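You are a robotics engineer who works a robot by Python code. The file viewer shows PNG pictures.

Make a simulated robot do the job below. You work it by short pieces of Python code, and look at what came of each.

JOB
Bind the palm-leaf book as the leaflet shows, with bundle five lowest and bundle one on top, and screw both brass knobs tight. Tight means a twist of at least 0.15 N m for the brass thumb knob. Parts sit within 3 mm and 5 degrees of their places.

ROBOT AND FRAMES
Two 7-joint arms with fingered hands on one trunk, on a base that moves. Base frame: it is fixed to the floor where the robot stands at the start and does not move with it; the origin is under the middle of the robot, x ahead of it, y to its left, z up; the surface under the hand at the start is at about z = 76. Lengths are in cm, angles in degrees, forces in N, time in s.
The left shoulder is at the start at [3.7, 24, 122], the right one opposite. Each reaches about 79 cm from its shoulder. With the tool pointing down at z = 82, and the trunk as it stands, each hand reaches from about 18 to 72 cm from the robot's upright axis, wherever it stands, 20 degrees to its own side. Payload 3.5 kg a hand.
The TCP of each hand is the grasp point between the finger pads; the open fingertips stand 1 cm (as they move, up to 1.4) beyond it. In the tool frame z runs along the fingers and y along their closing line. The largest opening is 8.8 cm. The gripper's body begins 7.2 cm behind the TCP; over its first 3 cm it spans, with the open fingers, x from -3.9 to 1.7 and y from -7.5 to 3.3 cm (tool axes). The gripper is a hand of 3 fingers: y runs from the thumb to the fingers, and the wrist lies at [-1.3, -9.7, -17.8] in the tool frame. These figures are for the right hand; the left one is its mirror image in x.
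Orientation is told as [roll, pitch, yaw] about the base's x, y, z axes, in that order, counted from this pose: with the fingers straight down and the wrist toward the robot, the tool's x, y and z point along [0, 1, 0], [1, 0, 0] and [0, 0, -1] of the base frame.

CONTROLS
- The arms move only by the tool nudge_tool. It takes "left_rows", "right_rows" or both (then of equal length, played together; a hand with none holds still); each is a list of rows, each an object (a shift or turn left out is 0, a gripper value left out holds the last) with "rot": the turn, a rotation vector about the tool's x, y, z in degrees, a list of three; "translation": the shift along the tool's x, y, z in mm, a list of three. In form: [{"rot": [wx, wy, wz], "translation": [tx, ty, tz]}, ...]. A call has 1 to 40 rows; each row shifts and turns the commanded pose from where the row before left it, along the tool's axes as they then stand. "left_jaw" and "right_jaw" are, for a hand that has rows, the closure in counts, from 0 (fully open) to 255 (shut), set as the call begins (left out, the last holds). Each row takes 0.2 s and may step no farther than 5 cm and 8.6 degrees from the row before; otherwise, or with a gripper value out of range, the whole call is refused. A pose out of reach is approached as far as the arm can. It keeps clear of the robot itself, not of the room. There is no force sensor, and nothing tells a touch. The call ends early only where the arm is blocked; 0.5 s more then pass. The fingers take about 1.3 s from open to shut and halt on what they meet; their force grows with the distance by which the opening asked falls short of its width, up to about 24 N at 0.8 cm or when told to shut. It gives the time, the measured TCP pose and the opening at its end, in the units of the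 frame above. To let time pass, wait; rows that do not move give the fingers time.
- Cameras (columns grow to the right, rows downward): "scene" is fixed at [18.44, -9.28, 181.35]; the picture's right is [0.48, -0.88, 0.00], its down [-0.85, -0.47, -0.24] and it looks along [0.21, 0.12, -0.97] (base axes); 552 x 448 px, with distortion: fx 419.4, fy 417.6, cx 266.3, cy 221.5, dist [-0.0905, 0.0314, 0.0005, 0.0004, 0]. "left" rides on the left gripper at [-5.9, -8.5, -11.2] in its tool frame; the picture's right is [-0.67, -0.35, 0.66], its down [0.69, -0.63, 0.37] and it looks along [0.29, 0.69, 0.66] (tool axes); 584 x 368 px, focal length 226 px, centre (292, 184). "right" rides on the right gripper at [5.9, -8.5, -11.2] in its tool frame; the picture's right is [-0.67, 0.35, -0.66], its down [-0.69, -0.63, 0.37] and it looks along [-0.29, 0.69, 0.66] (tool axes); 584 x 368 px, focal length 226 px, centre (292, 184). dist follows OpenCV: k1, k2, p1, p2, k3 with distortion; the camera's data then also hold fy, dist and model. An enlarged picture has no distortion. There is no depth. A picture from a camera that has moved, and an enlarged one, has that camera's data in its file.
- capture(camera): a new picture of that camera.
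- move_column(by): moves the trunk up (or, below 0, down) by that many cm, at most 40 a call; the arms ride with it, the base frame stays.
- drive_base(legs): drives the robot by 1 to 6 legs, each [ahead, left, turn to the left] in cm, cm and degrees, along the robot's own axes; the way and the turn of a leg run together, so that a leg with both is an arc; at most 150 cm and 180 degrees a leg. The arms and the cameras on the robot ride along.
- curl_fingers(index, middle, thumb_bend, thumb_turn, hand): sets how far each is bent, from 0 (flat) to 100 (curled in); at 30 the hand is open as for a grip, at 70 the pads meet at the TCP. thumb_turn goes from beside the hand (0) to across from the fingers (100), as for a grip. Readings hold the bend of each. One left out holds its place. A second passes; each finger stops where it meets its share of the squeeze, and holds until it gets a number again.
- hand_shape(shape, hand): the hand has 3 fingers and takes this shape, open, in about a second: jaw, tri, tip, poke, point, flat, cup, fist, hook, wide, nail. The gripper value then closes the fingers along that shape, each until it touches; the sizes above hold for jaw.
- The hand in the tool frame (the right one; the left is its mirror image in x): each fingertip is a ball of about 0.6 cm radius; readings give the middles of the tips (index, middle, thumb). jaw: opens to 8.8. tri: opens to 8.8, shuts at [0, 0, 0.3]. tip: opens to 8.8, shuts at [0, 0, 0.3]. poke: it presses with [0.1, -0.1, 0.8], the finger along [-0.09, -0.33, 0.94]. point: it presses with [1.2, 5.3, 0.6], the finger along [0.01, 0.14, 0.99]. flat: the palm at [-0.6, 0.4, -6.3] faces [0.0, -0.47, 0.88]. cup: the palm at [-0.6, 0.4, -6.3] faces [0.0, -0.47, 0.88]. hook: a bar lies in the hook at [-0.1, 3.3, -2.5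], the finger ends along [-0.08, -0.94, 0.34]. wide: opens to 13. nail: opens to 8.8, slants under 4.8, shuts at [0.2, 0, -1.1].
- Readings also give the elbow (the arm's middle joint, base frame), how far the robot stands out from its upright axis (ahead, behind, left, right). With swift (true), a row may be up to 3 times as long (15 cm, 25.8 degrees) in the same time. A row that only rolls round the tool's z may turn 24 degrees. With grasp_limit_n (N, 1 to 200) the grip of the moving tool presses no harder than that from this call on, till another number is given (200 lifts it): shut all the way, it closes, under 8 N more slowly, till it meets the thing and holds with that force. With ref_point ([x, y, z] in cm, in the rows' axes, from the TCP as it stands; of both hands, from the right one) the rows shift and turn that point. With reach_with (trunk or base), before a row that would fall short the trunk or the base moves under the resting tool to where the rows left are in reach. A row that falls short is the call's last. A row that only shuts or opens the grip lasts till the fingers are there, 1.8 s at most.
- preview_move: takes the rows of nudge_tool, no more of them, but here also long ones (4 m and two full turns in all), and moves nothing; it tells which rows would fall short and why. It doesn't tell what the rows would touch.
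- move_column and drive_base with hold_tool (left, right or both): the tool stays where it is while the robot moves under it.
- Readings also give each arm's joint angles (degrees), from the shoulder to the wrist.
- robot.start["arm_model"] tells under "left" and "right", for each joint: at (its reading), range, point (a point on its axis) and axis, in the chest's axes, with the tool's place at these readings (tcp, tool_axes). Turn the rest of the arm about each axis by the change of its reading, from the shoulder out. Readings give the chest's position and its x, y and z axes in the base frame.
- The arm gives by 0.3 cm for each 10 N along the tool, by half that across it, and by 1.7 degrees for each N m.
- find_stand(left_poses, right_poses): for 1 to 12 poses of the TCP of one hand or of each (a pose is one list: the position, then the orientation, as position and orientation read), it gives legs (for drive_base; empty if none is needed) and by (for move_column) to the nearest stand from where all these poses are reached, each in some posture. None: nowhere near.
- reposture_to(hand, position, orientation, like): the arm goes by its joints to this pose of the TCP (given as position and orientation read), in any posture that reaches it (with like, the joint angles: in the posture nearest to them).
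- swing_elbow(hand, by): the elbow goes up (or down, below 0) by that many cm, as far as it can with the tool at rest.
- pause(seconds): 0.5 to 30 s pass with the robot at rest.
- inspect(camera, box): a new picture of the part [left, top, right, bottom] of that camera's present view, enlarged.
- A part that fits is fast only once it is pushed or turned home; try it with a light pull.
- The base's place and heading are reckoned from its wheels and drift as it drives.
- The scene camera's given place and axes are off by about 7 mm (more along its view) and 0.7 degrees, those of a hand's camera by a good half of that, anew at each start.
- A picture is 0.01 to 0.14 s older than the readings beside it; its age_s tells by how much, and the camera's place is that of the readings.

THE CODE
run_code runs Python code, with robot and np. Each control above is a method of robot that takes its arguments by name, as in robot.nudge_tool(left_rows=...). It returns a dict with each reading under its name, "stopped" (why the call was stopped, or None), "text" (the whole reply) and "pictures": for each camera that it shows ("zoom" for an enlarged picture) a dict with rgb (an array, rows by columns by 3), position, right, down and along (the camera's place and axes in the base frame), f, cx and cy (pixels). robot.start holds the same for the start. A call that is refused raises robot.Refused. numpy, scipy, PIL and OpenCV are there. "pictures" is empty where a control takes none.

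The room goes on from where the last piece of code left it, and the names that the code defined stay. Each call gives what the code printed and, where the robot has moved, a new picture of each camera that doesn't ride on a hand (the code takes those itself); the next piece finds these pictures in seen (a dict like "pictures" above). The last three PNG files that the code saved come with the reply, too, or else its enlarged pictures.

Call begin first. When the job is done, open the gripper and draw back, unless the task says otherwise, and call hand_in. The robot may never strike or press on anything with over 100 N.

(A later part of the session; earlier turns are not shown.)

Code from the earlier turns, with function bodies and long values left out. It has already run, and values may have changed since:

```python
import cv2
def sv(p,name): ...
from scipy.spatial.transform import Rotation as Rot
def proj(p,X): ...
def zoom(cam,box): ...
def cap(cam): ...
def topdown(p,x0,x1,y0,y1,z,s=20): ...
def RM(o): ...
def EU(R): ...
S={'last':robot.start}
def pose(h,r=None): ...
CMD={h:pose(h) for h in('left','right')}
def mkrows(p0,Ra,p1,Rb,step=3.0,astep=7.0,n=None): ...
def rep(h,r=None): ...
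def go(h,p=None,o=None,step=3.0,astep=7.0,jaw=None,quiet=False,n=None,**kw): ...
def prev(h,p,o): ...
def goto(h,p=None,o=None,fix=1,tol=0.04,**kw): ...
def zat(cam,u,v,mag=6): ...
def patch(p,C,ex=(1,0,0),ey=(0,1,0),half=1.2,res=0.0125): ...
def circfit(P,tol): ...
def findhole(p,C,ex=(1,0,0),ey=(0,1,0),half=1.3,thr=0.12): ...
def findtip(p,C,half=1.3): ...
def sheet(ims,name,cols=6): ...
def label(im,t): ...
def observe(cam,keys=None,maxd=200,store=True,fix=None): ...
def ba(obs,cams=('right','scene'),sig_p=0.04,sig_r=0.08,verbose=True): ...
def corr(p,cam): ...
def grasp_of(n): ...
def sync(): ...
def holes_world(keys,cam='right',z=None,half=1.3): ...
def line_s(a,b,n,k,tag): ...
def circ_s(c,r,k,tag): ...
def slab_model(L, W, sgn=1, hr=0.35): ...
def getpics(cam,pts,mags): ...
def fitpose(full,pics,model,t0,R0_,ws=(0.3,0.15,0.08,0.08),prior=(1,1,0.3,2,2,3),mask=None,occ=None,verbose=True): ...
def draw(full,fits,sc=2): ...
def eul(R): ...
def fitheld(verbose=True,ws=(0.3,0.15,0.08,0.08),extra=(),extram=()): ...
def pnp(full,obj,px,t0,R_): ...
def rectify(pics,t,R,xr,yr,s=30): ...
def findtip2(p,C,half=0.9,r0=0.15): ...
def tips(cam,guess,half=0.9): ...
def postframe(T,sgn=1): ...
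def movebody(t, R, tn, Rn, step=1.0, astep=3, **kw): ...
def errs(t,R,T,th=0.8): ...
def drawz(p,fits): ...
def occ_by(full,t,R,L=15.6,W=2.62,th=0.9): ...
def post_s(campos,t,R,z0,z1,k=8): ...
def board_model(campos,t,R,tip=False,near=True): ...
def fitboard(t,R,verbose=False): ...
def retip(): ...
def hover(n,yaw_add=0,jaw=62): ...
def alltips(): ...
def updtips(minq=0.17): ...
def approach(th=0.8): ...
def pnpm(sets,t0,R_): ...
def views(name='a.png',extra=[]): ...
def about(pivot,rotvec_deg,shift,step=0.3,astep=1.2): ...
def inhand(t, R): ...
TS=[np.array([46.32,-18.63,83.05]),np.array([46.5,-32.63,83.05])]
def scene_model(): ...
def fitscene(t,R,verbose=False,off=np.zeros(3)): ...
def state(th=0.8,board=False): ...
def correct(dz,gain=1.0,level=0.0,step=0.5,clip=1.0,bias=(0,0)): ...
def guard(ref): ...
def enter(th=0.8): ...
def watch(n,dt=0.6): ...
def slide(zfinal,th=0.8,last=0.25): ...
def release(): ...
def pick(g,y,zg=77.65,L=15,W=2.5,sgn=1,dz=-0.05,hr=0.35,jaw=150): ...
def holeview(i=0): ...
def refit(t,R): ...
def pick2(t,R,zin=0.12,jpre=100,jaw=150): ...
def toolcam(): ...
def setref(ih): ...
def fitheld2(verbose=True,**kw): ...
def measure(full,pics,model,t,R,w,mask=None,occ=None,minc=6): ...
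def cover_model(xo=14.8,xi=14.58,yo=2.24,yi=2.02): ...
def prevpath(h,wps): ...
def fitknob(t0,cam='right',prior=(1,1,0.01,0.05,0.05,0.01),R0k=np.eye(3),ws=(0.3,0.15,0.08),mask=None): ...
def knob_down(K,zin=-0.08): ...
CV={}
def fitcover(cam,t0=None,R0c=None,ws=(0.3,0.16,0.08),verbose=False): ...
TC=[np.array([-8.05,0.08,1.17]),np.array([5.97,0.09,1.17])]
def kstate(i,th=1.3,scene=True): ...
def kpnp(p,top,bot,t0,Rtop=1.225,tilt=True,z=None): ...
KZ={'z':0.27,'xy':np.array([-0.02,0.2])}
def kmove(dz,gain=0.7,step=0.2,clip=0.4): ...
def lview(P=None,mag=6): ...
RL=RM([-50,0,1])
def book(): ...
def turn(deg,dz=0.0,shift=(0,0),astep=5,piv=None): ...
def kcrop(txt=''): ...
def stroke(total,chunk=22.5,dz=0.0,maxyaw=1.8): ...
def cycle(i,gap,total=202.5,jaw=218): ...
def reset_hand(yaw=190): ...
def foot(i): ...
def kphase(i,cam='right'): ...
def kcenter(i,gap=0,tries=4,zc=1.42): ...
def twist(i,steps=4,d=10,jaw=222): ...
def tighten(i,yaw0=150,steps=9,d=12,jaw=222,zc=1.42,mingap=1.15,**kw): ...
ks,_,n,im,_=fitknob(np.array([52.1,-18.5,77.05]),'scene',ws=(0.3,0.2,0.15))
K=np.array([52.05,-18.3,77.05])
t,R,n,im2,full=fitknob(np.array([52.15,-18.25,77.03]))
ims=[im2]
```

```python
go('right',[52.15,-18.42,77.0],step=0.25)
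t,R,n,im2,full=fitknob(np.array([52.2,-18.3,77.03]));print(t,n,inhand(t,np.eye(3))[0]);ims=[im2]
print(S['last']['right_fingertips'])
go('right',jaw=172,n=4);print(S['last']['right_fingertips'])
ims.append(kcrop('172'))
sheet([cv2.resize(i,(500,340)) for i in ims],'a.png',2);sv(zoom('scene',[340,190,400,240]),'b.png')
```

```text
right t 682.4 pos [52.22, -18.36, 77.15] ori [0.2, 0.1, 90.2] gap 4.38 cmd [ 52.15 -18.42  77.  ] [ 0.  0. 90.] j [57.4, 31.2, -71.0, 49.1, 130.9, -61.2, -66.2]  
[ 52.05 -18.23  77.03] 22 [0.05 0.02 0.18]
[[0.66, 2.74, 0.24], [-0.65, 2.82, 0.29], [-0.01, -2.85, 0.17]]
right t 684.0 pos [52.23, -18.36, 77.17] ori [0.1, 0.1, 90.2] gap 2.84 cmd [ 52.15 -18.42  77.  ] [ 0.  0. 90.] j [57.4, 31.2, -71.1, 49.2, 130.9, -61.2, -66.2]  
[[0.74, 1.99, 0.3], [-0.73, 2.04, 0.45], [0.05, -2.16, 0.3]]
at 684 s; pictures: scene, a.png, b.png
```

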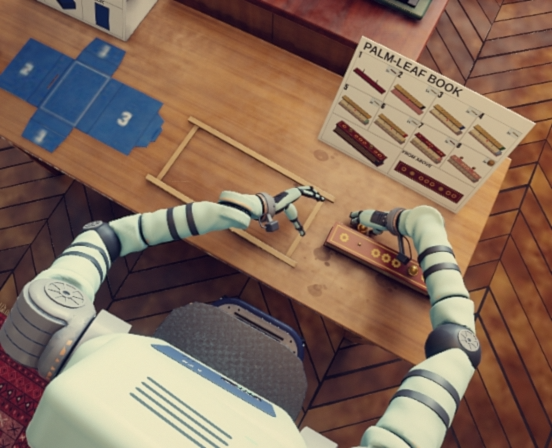

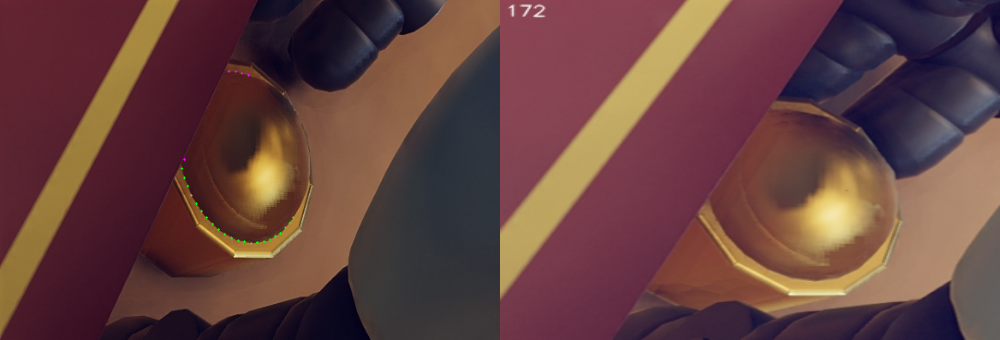

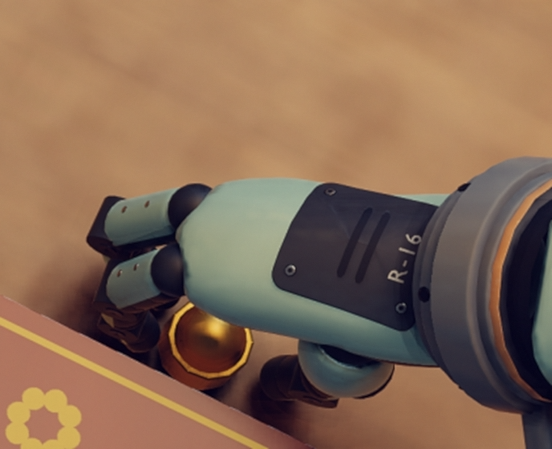

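```python
go('right',[52.15,-18.42,76.87],step=0.25)
go('right',jaw=214,n=6);print(S['last']['right_fingertips'])
ims=[kcrop('214')]
go('right',[52.15,-18.42,78.5],step=0.4);ims.append(kcrop('up'))
print(S['last']['right_fingertips'])
sheet(ims,'a.png',2);sv(zoom('scene',[340,190,400,240]),'b.png')
```

```text
right t 684.5 pos [52.2, -18.37, 77.12] ori [0.2, 0.1, 90.2] gap 2.9 cmd [ 52.15 -18.42  76.87] [ 0.  0. 90.] j [57.4, 31.1, -71.0, 49.0, 130.8, -61.1, -66.3]  
right t 686.3 pos [52.19, -18.36, 77.11] ori [0.2, 0.1, 90.2] gap 1.83 cmd [ 52.15 -18.42  76.87] [ 0.  0. 90.] j [57.4, 31.1, -71.0, 49.0, 130.8, -61.1, -66.3]  
[[0.66, 1.46, 0.34], [-0.79, 1.46, 0.38], [0.04, -1.47, 0.3]]
right t 687.8 pos [52.11, -18.32, 78.73] ori [0.1, 0.1, 90.2] gap 1.83 cmd [ 52.15 -18.42  78.5 ] [ 0.  0. 90.] j [58.2, 33.8, -71.4, 53.9, 129.9, -60.7, -62.9]  
[[0.72, 1.43, 0.27], [-0.73, 1.48, 0.31], [0.04, -1.47, 0.3]]
at 688 s; pictures: scene, a.png, b.png
```

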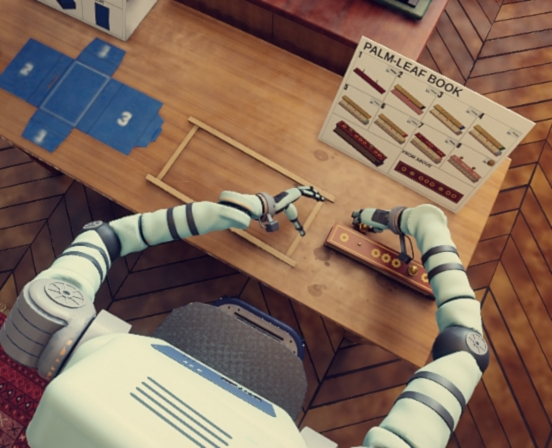

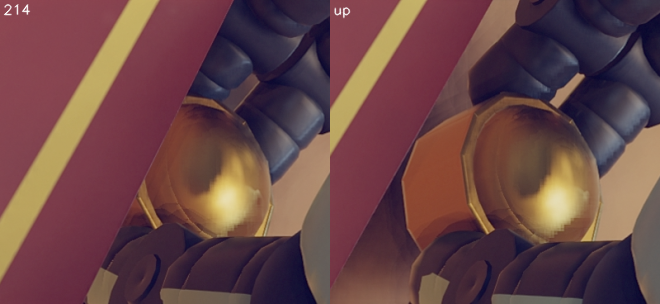

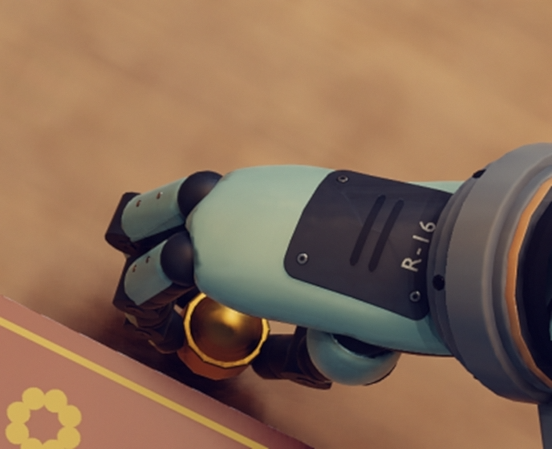

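```python
go('right',[52.15,-18.42,86.2],step=0.8)
print(book());print(TS)
ims=updtips();print(TS)
t,R=CV['scene'];print('tip0 in cover',R.T@(TS[0]-t), TC)
CV['right']=(CV['scene'][0]+[0.02,0.37,0.1],CV['scene'][1])
pt,Rt=toolcam()
for zk in (0.05,0.15,0.27):
    k,_,n,im,full=fitknob(pt+Rt@np.r_[0,0.1,zk],ws=(0.2,0.1,0.06));print(zk,n,Rt.T@(k-pt))
sheet([cv2.resize(ims[0],(400,400)),im,kcrop()],'a.png',3)
```

```text
right t 690.1 pos [52.34, -18.33, 86.31] ori [0.1, 0.1, 90.2] gap 1.82 cmd [ 52.15 -18.42  86.2 ] [ 0.  0. 90.] j [65.2, 43.3, -74.9, 68.7, 131.7, -60.8, -52.3]  
(array([ 46.58, -27.09,  81.75]), np.float64(-88.55372798298355), (134, 14, 148))
[array([ 46.42, -19.01,  83.05]), array([ 46.66, -33.06,  83.05])]
tip 0 moved [-0.1   0.09] 0.2487470507621765
spacing 14.141013265593424
[array([ 46.33, -18.92,  83.05]), array([ 46.66, -33.06,  83.05])]
tip0 in cover [-8.17 -0.04  1.3 ] [array([-8.05,  0.08,  1.17]), array([ 6.  , -0.04,  1.17])]
0.05 25 [-0.03  0.04  0.05]
0.15 26 [-0.08  0.11  0.15]
0.27 26 [-0.13  0.2   0.27]
at 690 s; pictures: scene, a.png
```

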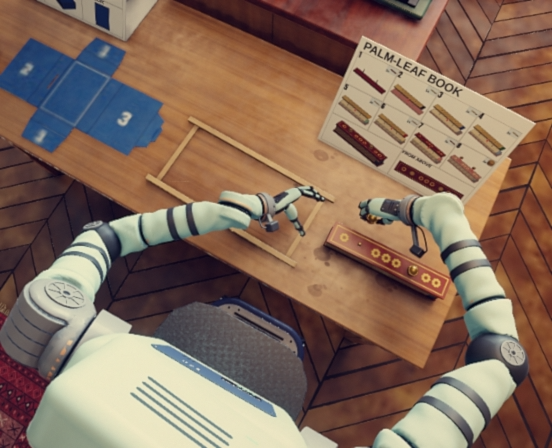

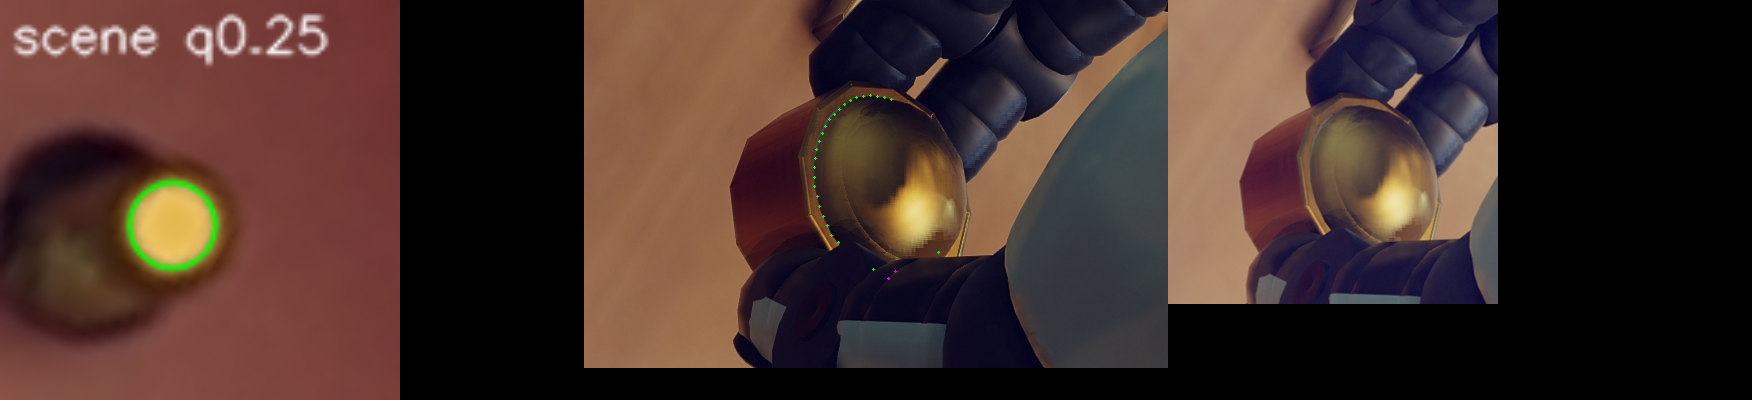

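```python
t,R,q,full,pics,f=fitcover('right');CV['right']=(t,R);print(t,eul(R),q)
P=[t+R@np.array([-8.14,-0.01,1.17])]
o,ims=tips('right',P,half=0.7);print(o,R.T@(o[0][0]-t))
u,v=proj(full,P[0])[0];z=zat('right',u,v);vis=z['rgb'].copy()
for zz in(0,1.17):
    for a in np.arange(0,360,20):
        p=proj(corr(z,'right'),t+R@np.array([-8.14+0.3*np.cos(np.radians(a)),-0.01+0.3*np.sin(np.radians(a)),zz]))[0];cv2.circle(vis,(int(p[0]),int(p[1])),1,(0,255,0),-1)
sheet([cv2.resize(ims[0],(368,368)),vis,lview(P[0])],'a.png',3)
```

```text
[ 46.52 -26.69  81.89] [ -0.1    0.09 -88.4 ] (np.int64(78), 14, 78)
[(array([ 46.27, -18.56,  83.05]), 0.24589696526527405)] [-8.14 -0.02  1.15]
at 690 s; pictures: a.png
```

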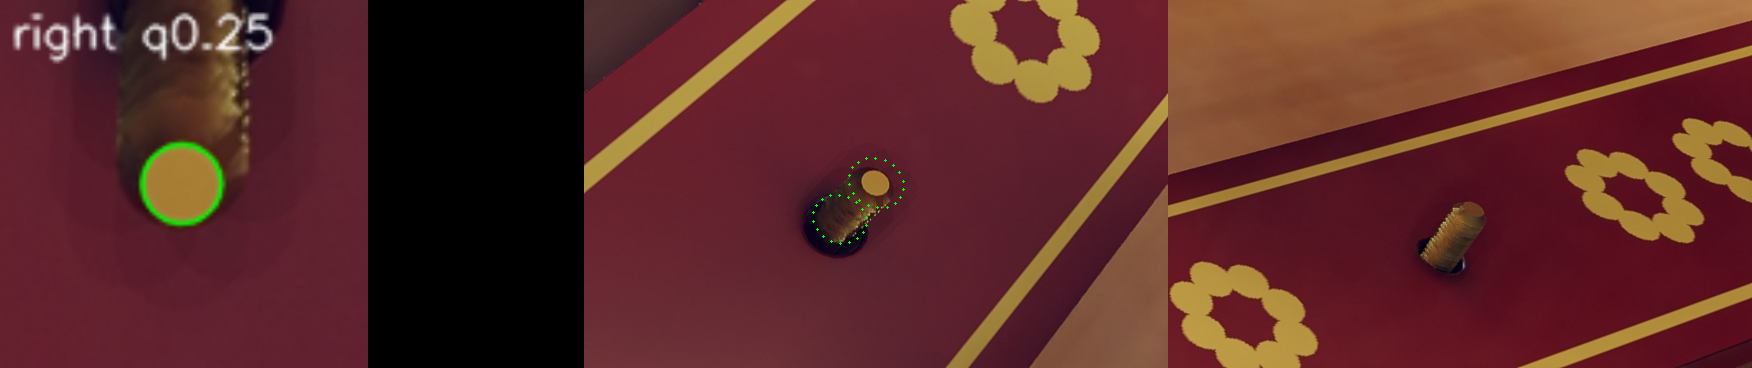

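```python
TC[0]=np.array([-8.14,-0.02,1.17]);book()
KZ['z']=0.14;KZ['xy']=np.array([-0.07,0.1])
go('right',[46.3,-18.7,85.8],step=0.8)
ims=kstate(0,1.35)
sheet(ims+[lview(np.array([46.3,-18.6,83.3]))],'a.png',3)
```

```text
right t 692.0 pos [46.34, -18.76, 85.91] ori [0.1, 0.1, 90.2] gap 1.82 cmd [ 46.3 -18.7  85.8] [ 0.  0. 90.] j [61.8, 51.8, -77.1, 87.4, 122.5, -52.0, -45.0]  
knob(25) in hand [-0.05  0.13  0.14] | cover(52, 8, 53) yaw -88.4 e [0.03 0.   1.63] | scene(41) [0.04 0.1 ]
at 692 s; pictures: scene, a.png
```

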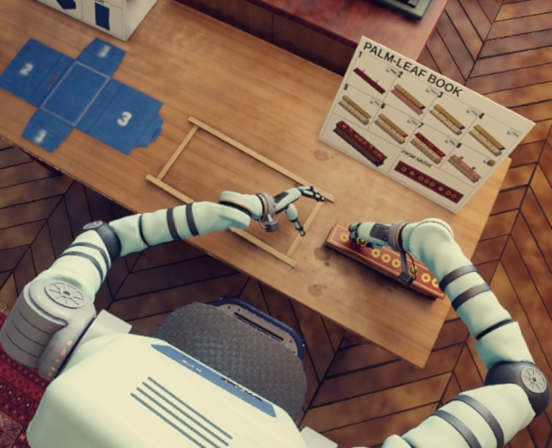

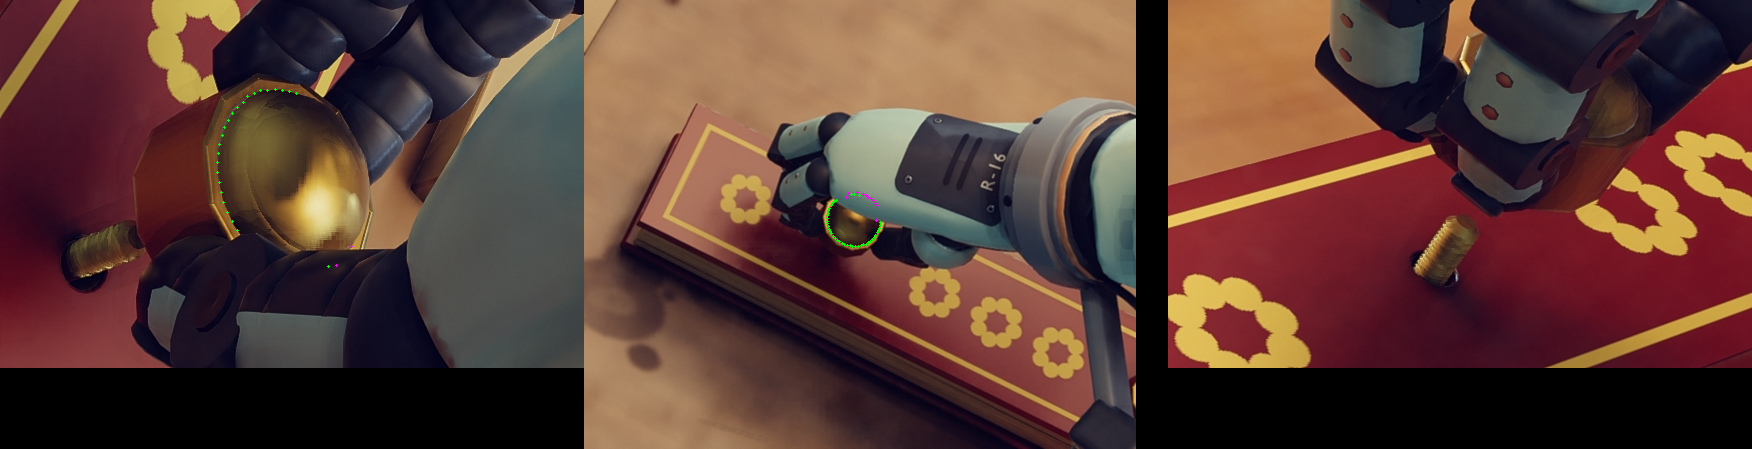

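```python
out=[]
for dz in(-1.0,-0.4,-0.3,-0.3):
    kmove(dz,step=0.3);ims=kstate(0,1.35);out.append(cv2.resize(ims[0],(438,276)))
    if np.abs(S['ke'][:2]).max()>0.2:break
sheet(out+[cv2.resize(lview(np.array([46.3,-18.6,83.3])),(438,276))],'a.png',3)
```

```text
-> [46.24, -18.61, 84.93] 1.74
knob(25) in hand [-0.07  0.13  0.14] | cover(47, 7, 50) yaw -88.5 e [-0.08 -0.06  0.59] | scene(38) [-0.06  0.12]
  -> [46.4, -18.71, 84.61] 1.86
knob(26) in hand [-0.12  0.15  0.14] | cover(47, 6, 51) yaw -88.4 e [0.06 0.05 0.11] | scene(40) [0.09 0.09]
  -> [46.37, -18.65, 84.3] 1.73
knob(25) in hand [-0.11  0.11  0.14] | cover(46, 6, 50) yaw -88.4 e [ 0.02 -0.05 -0.07] | scene(40) [0.03 0.1 ]
  -> [46.11, -18.71, 83.83] 1.8
knob(25) in hand [-0.09  0.11  0.14] | cover(48, 6, 52) yaw -88.4 e [-0.1  -0.03 -0.45] | scene(38) [-0.08  0.07]
at 696 s; pictures: scene, a.png
```

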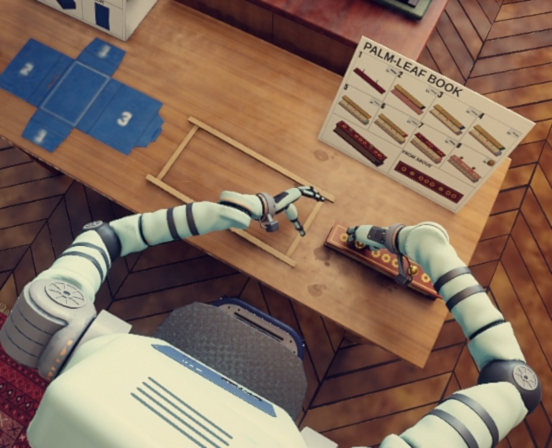

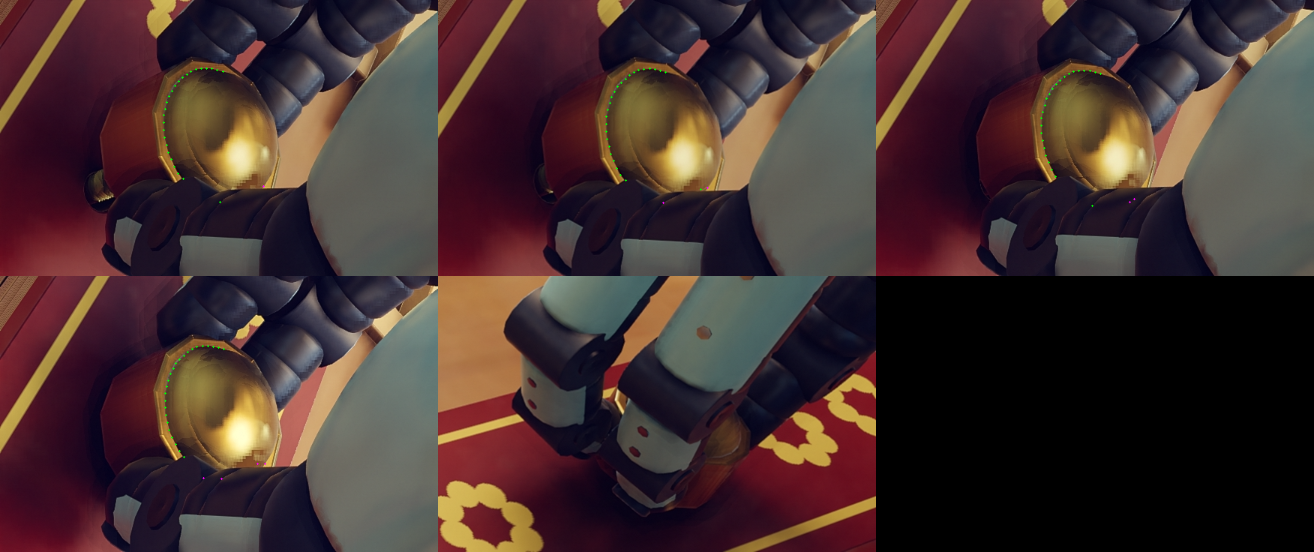

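```python
out=[]
for dz in(-0.25,-0.15,-0.12,-0.1):
    kmove(dz,gain=0.4,step=0.3);print(CMD['right'][0],S['last']['right_fingertips']);ims=kstate(0,1.35);out.append(cv2.resize(ims[0],(438,276)))
    if np.abs(S['ke'][:2]).max()>0.2:break
sheet(out+[cv2.resize(lview(np.array([46.3,-18.6,83.3])),(438,276))],'a.png',3)
```

```text
-> [46.17, -18.76, 83.39] 1.84
[ 46.3  -18.83  83.55] [[0.75, 1.48, 0.26], [-0.7, 1.49, 0.3], [-0.05, -1.44, 0.18]]
knob(24) in hand [-0.15  0.09  0.14] | cover(46, 5, 50) yaw -88.3 e [-0.07 -0.03 -0.8 ] | scene(40) [-0.05  0.04]
  -> [46.18, -18.73, 83.36] 1.84
[ 46.32 -18.83  83.4 ] [[0.75, 1.28, 0.28], [-0.7, 1.49, 0.3], [-0.05, -1.44, 0.18]]
knob(23) in hand [-0.13  0.05  0.14] | cover(48, 6, 51) yaw -88.2 e [-0.04 -0.04 -0.9 ] | scene(43) [-0.06  0.02]
  -> [46.18, -18.73, 83.36] 1.84
[ 46.34 -18.83  83.28] [[0.75, 1.28, 0.28], [-0.7, 1.49, 0.3], [-0.05, -1.44, 0.18]]
knob(24) in hand [-0.13  0.05  0.14] | cover(47, 6, 50) yaw -88.2 e [-0.04 -0.04 -0.91] | scene(37) [-0.06  0.02]
  -> [46.1, -18.82, 83.5] 1.85
[ 46.36 -18.82  83.18] [[0.71, 1.42, 0.3], [-0.7, 1.49, 0.3], [-0.05, -1.44, 0.18]]
knob(23) in hand [-0.11  0.08  0.14] | cover(48, 6, 50) yaw -88.3 e [-0.03 -0.03 -0.93] | scene(40) [-0.05  0.01]
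at 698 s; pictures: scene, a.png
```

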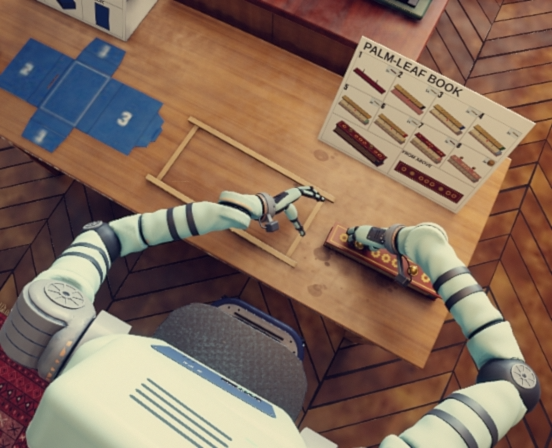

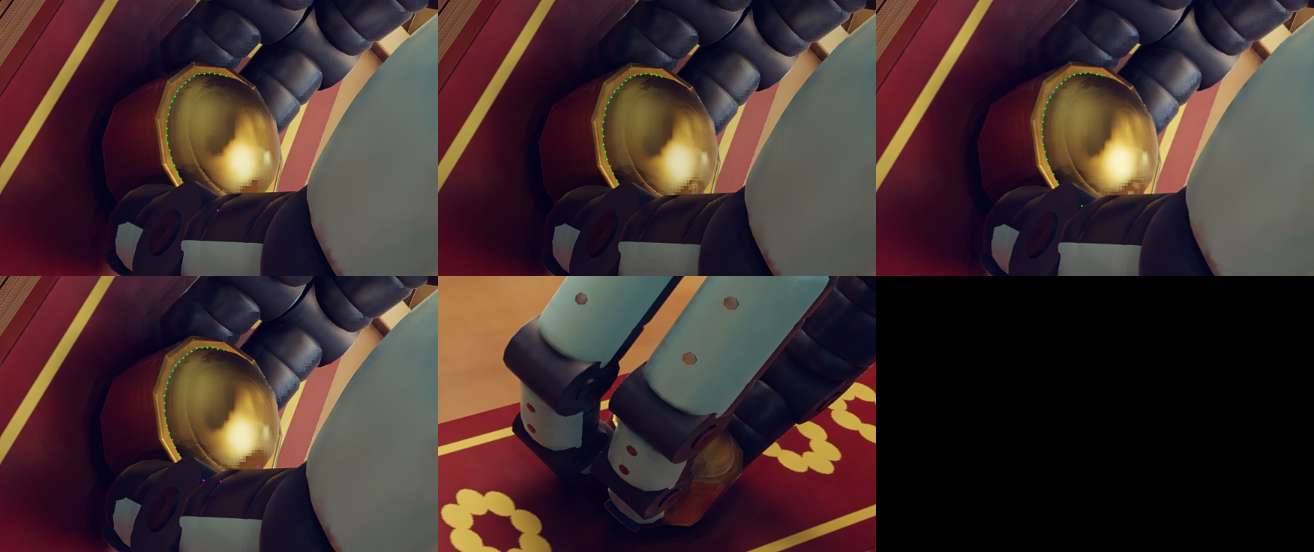

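```python
KZ['xy']=np.array([-0.05,0.08])
out=stroke(99,chunk=16.5,dz=-0.005)
print(foot(0))
sheet(out,'a.png',4)
```

```text
turn -> [46.22, -18.74, 83.52] [0.3, 0.0, 73.6] 1.84 [[0.71, 1.42, 0.3], [-0.64, 1.44, 0.23], [0.08, -1.5, 0.28]] 
   book (array([ 46.62, -27.08,  81.75]), np.float64(-88.39712189428673), (67, 15, 77)) dyaw -0.01
turn -> [46.2, -18.75, 83.54] [0.0, -0.1, 57.2] 1.71 [[0.71, 1.42, 0.3], [-0.76, 1.4, 0.24], [0.04, -1.45, 0.29]] 
   book (array([ 46.66, -27.08,  81.75]), np.float64(-88.44384191855966), (46, 14, 61)) dyaw -0.05
turn -> [46.35, -18.62, 83.54] [0.0, -0.2, 40.8] 1.83 [[0.69, 1.3, 0.33], [-0.77, 1.39, 0.3], [0.04, -1.45, 0.29]] 
   book (array([ 46.62, -27.08,  81.75]), np.float64(-88.57414851817363), (50, 14, 81)) dyaw -0.18
turn -> [46.1, -18.52, 83.41] [0.1, 0.1, 24.0] 1.83 [[0.82, 1.45, 0.38], [-0.78, 1.45, 0.29], [0.04, -1.45, 0.29]] 
   book (array([ 46.57, -26.98,  81.75]), np.float64(-88.51814556595599), (78, 14, 123)) dyaw -0.13
turn -> [46.11, -18.44, 83.38] [0.1, 0.0, 7.4] 1.83 [[0.82, 1.45, 0.38], [-0.78, 1.45, 0.29], [0.04, -1.45, 0.29]] 
   book (array([ 46.57, -27.09,  81.75]), np.float64(-88.50999301249718), (102, 14, 124)) dyaw -0.12
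turn -> [46.09, -18.56, 83.33] [0.2, 0.1, -8.8] 1.84 [[0.75, 1.4, 0.29], [-0.78, 1.45, 0.29], [-0.06, -1.48, 0.13]] 
   book (array([ 46.57, -26.99,  81.75]), np.float64(-88.47760012763305), (105, 14, 131)) dyaw -0.09
(array([-0.2 ,  0.14,  1.64]), (112, 28, 113))
at 705 s; pictures: scene, a.png
```

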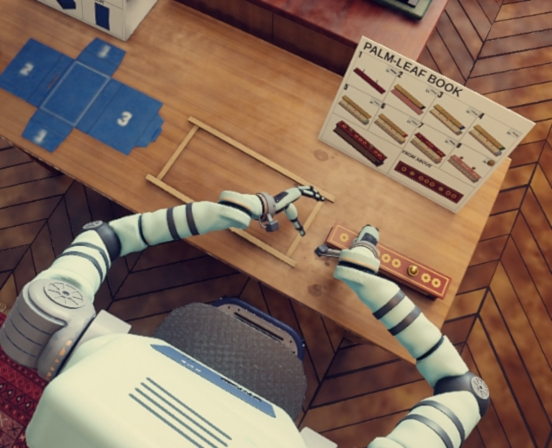

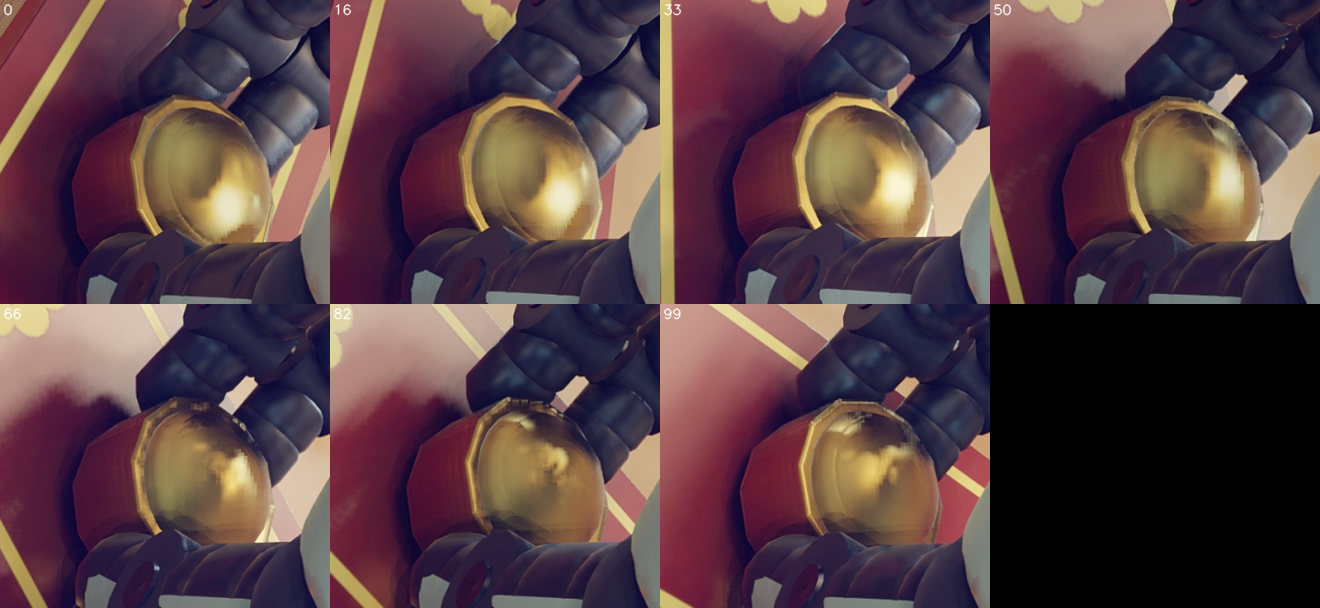

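```python
reset_hand(190)
kcenter(0,zc=1.5)
print(kphase(0)[0])
go('right',jaw=214,n=6)
out=stroke(198,chunk=33)
print(foot(0))
sheet(out,'a.png',4)
```

```text
turn -> [46.22, -18.73, 83.49] [-0.1, -0.1, 90.4] 3.59 [[0.78, 2.38, 0.31], [-0.84, 2.42, 0.25], [-0.01, -2.41, 0.23]] 
turn -> [46.38, -18.61, 83.5] [0.4, -0.1, -170.2] 3.59 [[0.78, 2.38, 0.31], [-0.84, 2.42, 0.25], [-0.01, -2.41, 0.23]] 
  center (83, 10, 86) post foot in hand [-0.13  0.19  1.74] cmd z 83.25
  center (82, 10, 84) post foot in hand [-0.    0.13  1.57] cmd z 83.08
  center (82, 10, 84) post foot in hand [0.04 0.06 1.57] cmd z 83.08
  center (83, 10, 84) post foot in hand [0.04 0.04 1.57] cmd z 83.08
  phase 16.0 centre -0.11 -0.17 r 1.21 score 12.2
15.95002471878829
right t 716.9 pos [46.33, -18.6, 83.27] ori [0.3, -0.1, -170.2] gap 1.87 cmd [ 46.34 -18.74  83.08] [   0.    0. -170.] j [71.8, 19.8, -82.7, 44.6, 144.9, -124.3, -107.9]  
turn -> [46.33, -18.7, 83.44] [0.1, 0.2, 156.9] 1.7 [[0.8, 1.36, 0.31], [-0.86, 1.38, 0.27], [-0.13, -1.58, 0.22]] 
   book (array([ 46.57, -27.09,  81.75]), np.float64(-88.41277767054646), (97, 14, 103)) dyaw 0.04
turn -> [46.2, -18.64, 83.4] [0.2, 0.0, 124.1] 1.71 [[0.8, 1.36, 0.31], [-0.67, 1.39, 0.36], [0.03, -1.59, 0.18]] 
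   book (array([ 46.49, -27.18,  81.75]), np.float64(-88.20234002640514), (110, 14, 118)) dyaw 0.25
turn -> [46.3, -18.93, 83.34] [0.1, -0.1, 91.2] 1.71 [[0.83, 1.49, 0.29], [-0.65, 1.32, 0.33], [-0.03, -1.54, 0.28]] 
   book (array([ 46.46, -27.19,  81.75]), np.float64(-88.05655255978212), (75, 15, 96)) dyaw 0.40
turn -> [46.17, -18.81, 83.32] [0.2, -0.1, 58.1] 1.86 [[0.72, 1.42, 0.33], [-0.77, 1.36, 0.25], [-0.05, -1.47, 0.17]] 
   book (array([ 46.43, -27.19,  81.75]), np.float64(-87.97189021628883), (49, 14, 60)) dyaw 0.48
turn -> [45.98, -18.81, 83.3] [0.3, 0.1, 25.2] 1.77 [[0.8, 1.44, 0.24], [-0.77, 1.33, 0.25], [0.04, -1.58, 0.26]] 
   book (array([ 46.36, -27.09,  81.75]), np.float64(-87.74953656547409), (79, 14, 121)) dyaw 0.71
turn -> [45.86, -18.9, 83.29] [0.0, 0.1, -7.5] 1.82 [[0.83, 1.42, 0.29], [-0.68, 1.47, 0.26], [0.04, -1.58, 0.26]] 
   book (array([ 46.36, -27.07,  81.75]), np.float64(-87.71366478470813), (99, 14, 128)) dyaw 0.74
(array([0.1 , 0.07, 1.58]), (112, 28, 113))
at 727 s; pictures: scene, a.png
```

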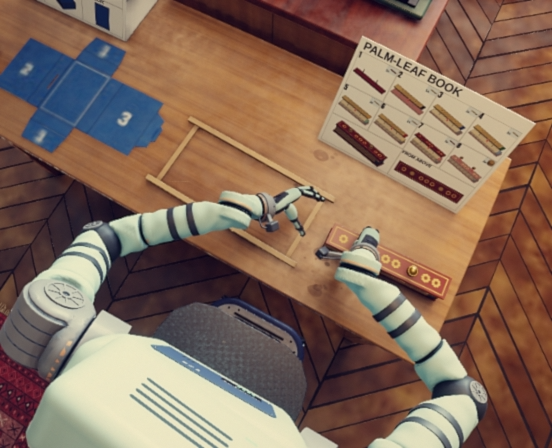

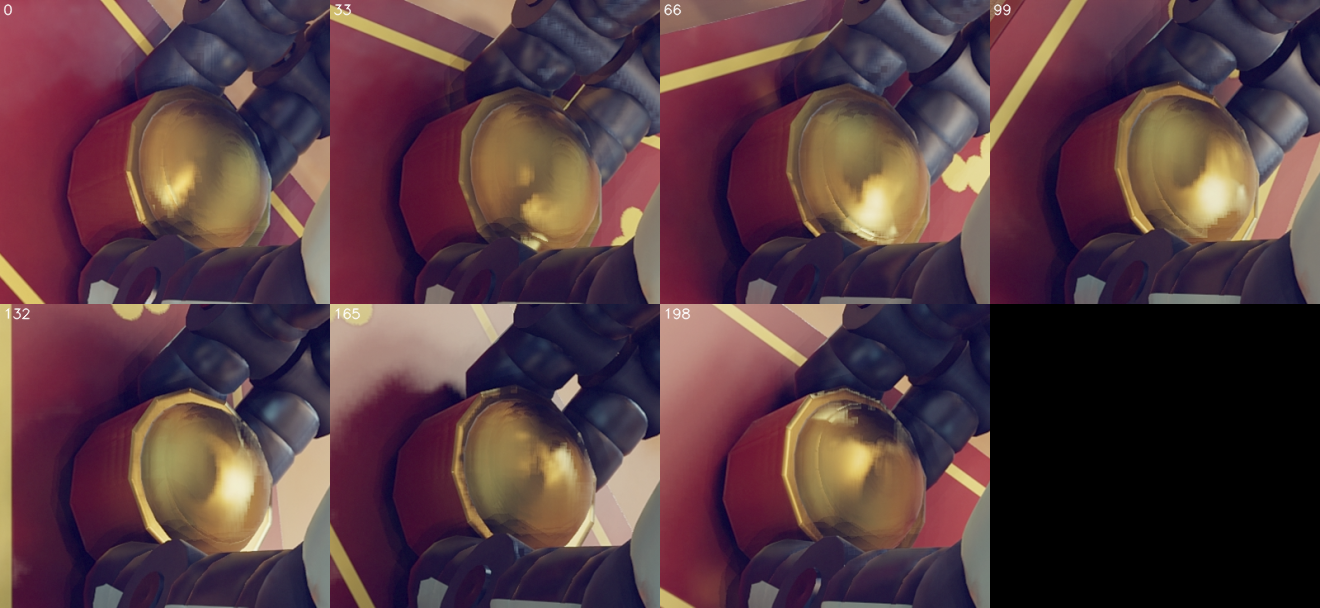

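```python
def kcenter(i,gap=0,tries=4,zc=1.42,zmin=82.85,tol=0.1):
    for j in range(tries):
        ih,q=foot(i)
        print('  center',q,'post foot in hand',ih,'cmd z %.2f'%CMD['right'][0][2])
        d=ih-np.array([0,0.06,zc])
        if np.abs(d[:2]).max()<tol and abs(d[2])<0.06:break
        assert np.abs(d).max()<1.5
        if j==tries-1:break
        pc,Rc=CMD['right'];p=pc+Rc@(d*0.75);p[2]=max(p[2],zmin);go('right',p,step=0.3,quiet=True)
def kheight(i):
    t,R,q,full,pics,f=fitcover('right');CV['right']=(t,R)
    k0=t+R@np.r_[TC[i][:2],1.5]
    k,_,n,im,_=fitknob(k0,ws=(0.2,0.1,0.06));kk=R.T@(k-t);c=R.T@(full['position']-t)
    d=kk-c;s=np.dot(TC[i][:2]-c[:2],d[:2])/np.dot(d[:2],d[:2]);P=c+s*d
    print('  knob rim height %.3f lateral %.2f n %d'%(P[2],np.linalg.norm(P[:2]-TC[i][:2]),n));return P[2]
KT=297
allo=[]
for c in range(2):
    go('right',jaw=150,n=4,quiet=True);kheight(0)
    reset_hand(190)
    kcenter(0,zc=1.52);kheight(0)
    go('right',jaw=214,n=6)
    out=stroke(198,chunk=33);KT+=33*(len(out)-1);allo+=out[::2]
    print(foot(0),KT)
sheet(allo,'a.png',4)
```

```text
knob rim height 1.481 lateral 0.01 n 29
turn -> [45.79, -18.79, 83.51] [-0.1, -0.3, 91.5] 3.6 [[0.76, 2.38, 0.27], [-0.7, 2.41, 0.28], [-0.05, -2.52, 0.22]] 
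turn -> [46.19, -18.84, 83.51] [-0.2, 0.0, -169.7] 3.6 [[0.76, 2.38, 0.27], [-0.7, 2.41, 0.28], [-0.05, -2.52, 0.22]] 
  center (86, 11, 86) post foot in hand [-0.27  0.22  1.73] cmd z 83.18
  center (85, 10, 86) post foot in hand [-0.12  0.18  1.61] cmd z 83.03
  center (83, 11, 85) post foot in hand [-0.07  0.07  1.5 ] cmd z 82.96
  knob rim height 1.498 lateral 0.01 n 31
right t 740.0 pos [46.1, -18.51, 83.35] ori [-0.1, 0.0, -169.9] gap 1.86 cmd [ 46.09 -18.49  82.96] [   0.    0. -170.] j [71.4, 20.8, -82.0, 46.8, 144.4, -124.3, -107.2]  
turn -> [45.9, -18.71, 83.24] [0.0, 0.3, 157.3] 1.87 [[0.73, 1.47, 0.31], [-0.81, 1.39, 0.33], [-0.14, -1.53, 0.2]] 
   book (array([ 46.35, -27.07,  81.75]), np.float64(-87.67311947727286), (97, 14, 102)) dyaw 0.02
turn -> [45.9, -18.72, 83.23] [0.2, 0.2, 124.7] 1.84 [[0.73, 1.47, 0.31], [-0.81, 1.39, 0.33], [-0.1, -1.41, 0.18]] 
   book (array([ 46.34, -27.07,  81.75]), np.float64(-87.61692549718467), (103, 14, 120)) dyaw 0.07
turn -> [45.75, -18.83, 83.26] [0.0, 0.2, 91.7] 1.83 [[0.83, 1.67, 0.34], [-0.79, 1.47, 0.23], [-0.1, -1.42, 0.19]] 
   book (array([ 46.24, -27.07,  81.75]), np.float64(-87.58703122720252), (80, 14, 98)) dyaw 0.10
turn -> [45.82, -18.75, 83.27] [0.0, 0.1, 58.6] 1.91 [[0.69, 1.49, 0.28], [-0.79, 1.47, 0.23], [-0.1, -1.42, 0.19]] 
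   book (array([ 46.34, -27.06,  81.75]), np.float64(-87.52195950063518), (46, 14, 67)) dyaw 0.17
turn -> [45.69, -18.65, 83.16] [0.3, 0.3, 25.5] 1.93 [[0.75, 1.58, 0.38], [-0.79, 1.47, 0.23], [-0.1, -1.31, 0.19]] 
   book (array([ 46.28, -27.06,  81.75]), np.float64(-87.49211140027003), (81, 14, 118)) dyaw 0.20
turn -> [45.6, -18.65, 83.29] [0.0, 0.0, -7.6] 1.93 [[0.75, 1.58, 0.38], [-0.79, 1.47, 0.23], [-0.1, -1.31, 0.19]] 
   book (array([ 46.28, -27.05,  81.75]), np.float64(-87.44599408603361), (104, 14, 129)) dyaw 0.25
(array([-0.09,  0.25,  1.45]), (112, 28, 113)) 495
  knob rim height 1.337 lateral 0.03 n 22
turn -> [45.55, -18.67, 83.28] [-0.2, -0.1, 91.4] 3.69 [[0.74, 2.39, 0.35], [-0.74, 2.44, 0.3], [0.06, -2.52, 0.22]] 
turn -> [45.78, -18.72, 83.36] [-0.1, -0.3, -169.1] 3.69 [[0.74, 2.39, 0.35], [-0.74, 2.44, 0.3], [0.06, -2.52, 0.22]] 
  center (86, 11, 88) post foot in hand [-0.15  0.02  1.64] cmd z 83.06
  center (83, 10, 84) post foot in hand [-0.09  0.06  1.55] cmd z 82.96
  knob rim height 1.404 lateral 0.01 n 30
right t 761.8 pos [45.78, -18.63, 83.28] ori [-0.1, -0.2, -169.2] gap 1.87 cmd [ 46.09 -18.37  82.96] [   0.    0. -170.] j [71.4, 20.6, -82.5, 46.8, 144.6, -124.3, -107.7]  
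turn -> [45.76, -18.77, 83.31] [0.1, 0.0, 157.8] 1.88 [[0.73, 1.31, 0.29], [-0.66, 1.45, 0.23], [-0.04, -1.63, 0.18]] 
   book (array([ 46.26, -27.05,  81.75]), np.float64(-87.14741900785174), (93, 14, 102)) dyaw 0.03
turn -> [45.74, -18.81, 83.3] [0.2, -0.2, 124.6] 1.82 [[0.73, 1.31, 0.29], [-0.71, 1.45, 0.38], [-0.05, -1.47, 0.22]] 
   book (array([ 46.26, -27.05,  81.75]), np.float64(-87.1991281216441), (103, 14, 120)) dyaw -0.02
turn -> [45.47, -18.73, 83.4] [0.1, -0.3, 91.8] 1.9 [[0.74, 1.43, 0.33], [-0.8, 1.54, 0.31], [-0.01, -1.39, 0.2]] 
   book (array([ 46.26, -27.06,  81.75]), np.float64(-87.17024588773906), (72, 15, 94)) dyaw 0.01
turn -> [45.58, -18.75, 83.24] [0.0, 0.0, 58.8] 1.97 [[0.74, 1.43, 0.33], [-0.67, 1.52, 0.28], [0.14, -1.32, 0.24]] 
   book (array([ 46.26, -27.1 ,  81.75]), np.float64(-86.9766521140559), (51, 14, 66)) dyaw 0.20
turn -> [45.36, -18.68, 83.38] [0.2, 0.0, 25.7] 1.97 [[0.74, 1.37, 0.25], [-0.67, 1.52, 0.28], [0.14, -1.32, 0.24]] 
   book (array([ 46.15, -27.16,  81.75]), np.float64(-86.8307946726019), (83, 14, 117)) dyaw 0.35
turn -> [45.33, -18.66, 83.42] [0.0, 0.0, -7.5] 1.88 [[0.74, 1.37, 0.25], [-0.8, 1.52, 0.33], [0.12, -1.46, 0.17]] 
   book (array([ 46.09, -27.22,  81.75]), np.float64(-86.56133010314552), (105, 14, 134)) dyaw 0.62
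(array([-0.25,  0.05,  1.52]), (113, 28, 114)) 693
at 773 s; pictures: scene, a.png
```

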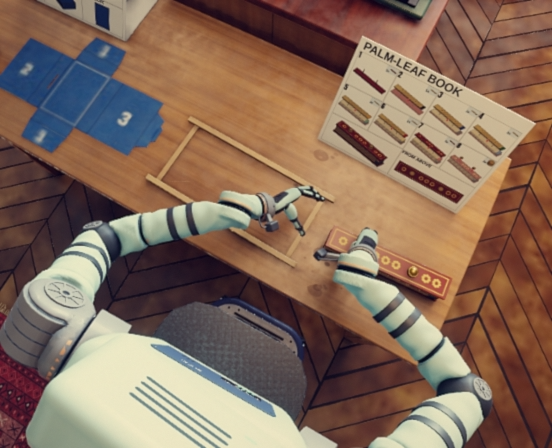

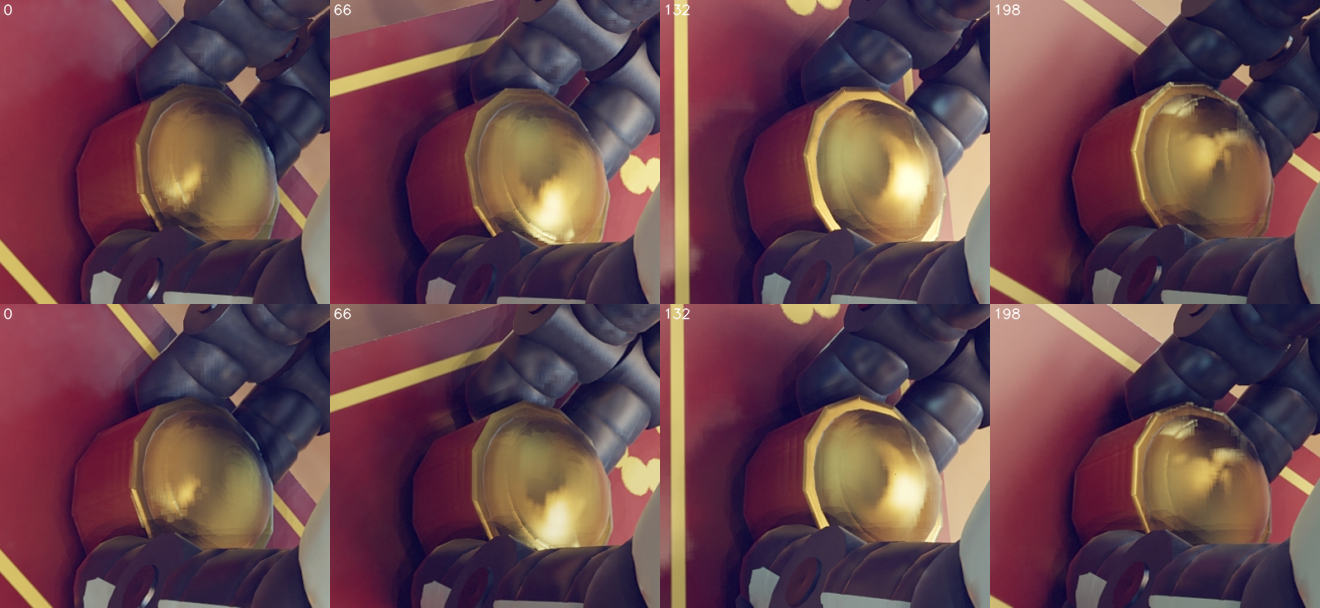

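```python
reset_hand(190)
b=book();print(b)
def lhold():
    t,yaw,q=book();dy=yaw+88.5
    p=np.r_[t[:2]+Rot.from_euler('z',dy,degrees=True).apply([-0.25,13.38,0])[:2],79.14]
    return p,RM([-50,0,1+dy])
p,Rl=lhold();print(p,EU(Rl),CMD['left'][0],S['last']['left_position'])
go('left',p-Rl[:,2]*6,Rl,step=1.0,jaw=20)
sv(cap('left'),'a.png');sv(zoom('scene',[290,185,420,290]),'b.png')
```

```text
turn -> [45.54, -18.95, 83.43] [-0.1, 0.0, 92.0] 3.65 [[0.69, 2.4, 0.3], [-0.75, 2.41, 0.3], [-0.02, -2.47, 0.23]] 
turn -> [45.69, -18.77, 83.51] [-0.3, -0.1, -169.3] 3.65 [[0.69, 2.4, 0.3], [-0.75, 2.41, 0.3], [-0.02, -2.47, 0.23]] 
(array([ 46.07, -27.22,  81.75]), np.float64(-86.36671113254783), (75, 18, 87))
[ 45.32 -13.86  79.14] [-50.     0.     3.15] [46.   -5.48 86.06] [46.14, -5.39, 85.97]
left t 782.3 pos [45.17, -9.13, 83.07] ori [-50.3, -0.1, 3.1] gap 8.03 cmd [45.06 -9.27 83.  ] [-50.     0.     3.15] j [20.5, 18.6, -43.1, 94.0, 26.9, -39.1, 82.5]
at 782 s; pictures: scene, a.png, b.png
```

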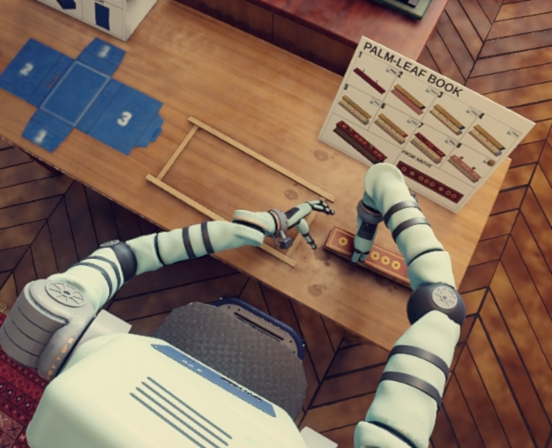

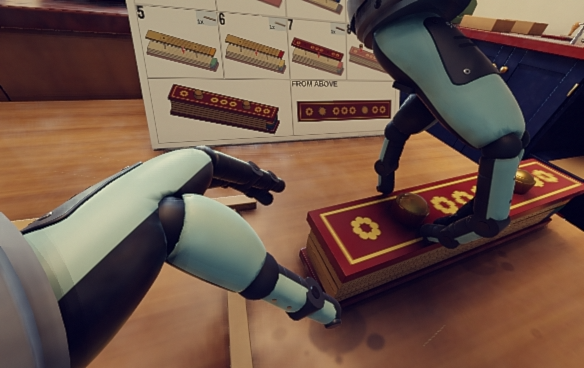

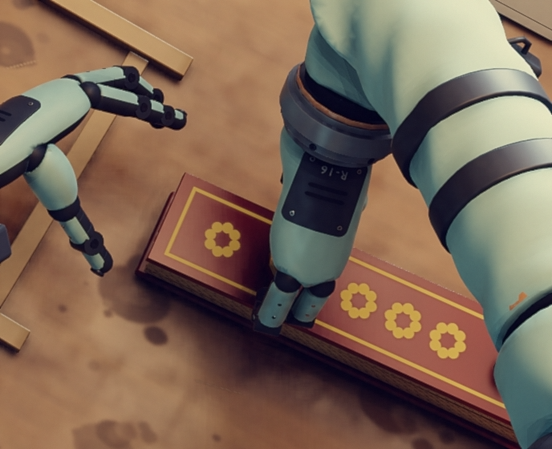

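```python
go('left',p,Rl,step=0.8)
a=zoom('scene',[290,185,420,290])['rgb']
go('left',jaw=80,n=4);print(book())
go('left',jaw=110,n=4);print(book())
go('left',jaw=148,n=5);print(book(),S['last']['left_fingertips'])
sv(cap('left'),'a.png');sheet([a,zoom('scene',[290,185,420,290])['rgb']],'b.png',2)
```

```text
left t 784.5 pos [45.43, -13.67, 79.39] ori [-50.3, 0.0, 3.3] gap 8.03 cmd [ 45.32 -13.86  79.14] [-50.     0.     3.15] j [21.6, 9.1, -44.0, 80.8, 19.2, -32.0, 80.3]  
left t 786.1 pos [45.43, -13.69, 79.39] ori [-50.2, 0.0, 3.3] gap 6.07 cmd [ 45.32 -13.86  79.14] [-50.     0.     3.15] j [21.6, 9.0, -43.9, 80.8, 19.2, -32.1, 80.3]  
(array([ 46.12, -27.23,  81.75]), np.float64(-86.82304562986475), (72, 15, 87))
left t 787.5 pos [45.43, -13.68, 79.4] ori [-50.2, 0.0, 3.3] gap 5.06 cmd [ 45.32 -13.86  79.14] [-50.     0.     3.15] j [21.5, 9.0, -43.9, 80.8, 19.1, -32.1, 80.3]  
(array([ 46.14, -27.22,  81.75]), np.float64(-86.8906352263394), (73, 16, 87))
left t 789.5 pos [45.42, -13.71, 79.36] ori [-50.1, -0.1, 3.3] gap 4.2 cmd [ 45.32 -13.86  79.14] [-50.     0.     3.15] j [21.3, 8.7, -43.7, 80.8, 18.5, -32.2, 80.4]  
(array([ 46.14, -27.22,  81.75]), np.float64(-86.98692212815035), (73, 16, 86)) [[-0.39, 2.77, 0.27], [0.9, 2.65, 0.29], [0.05, -3.02, 0.21]]
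at 790 s; pictures: scene, a.png, b.png
```

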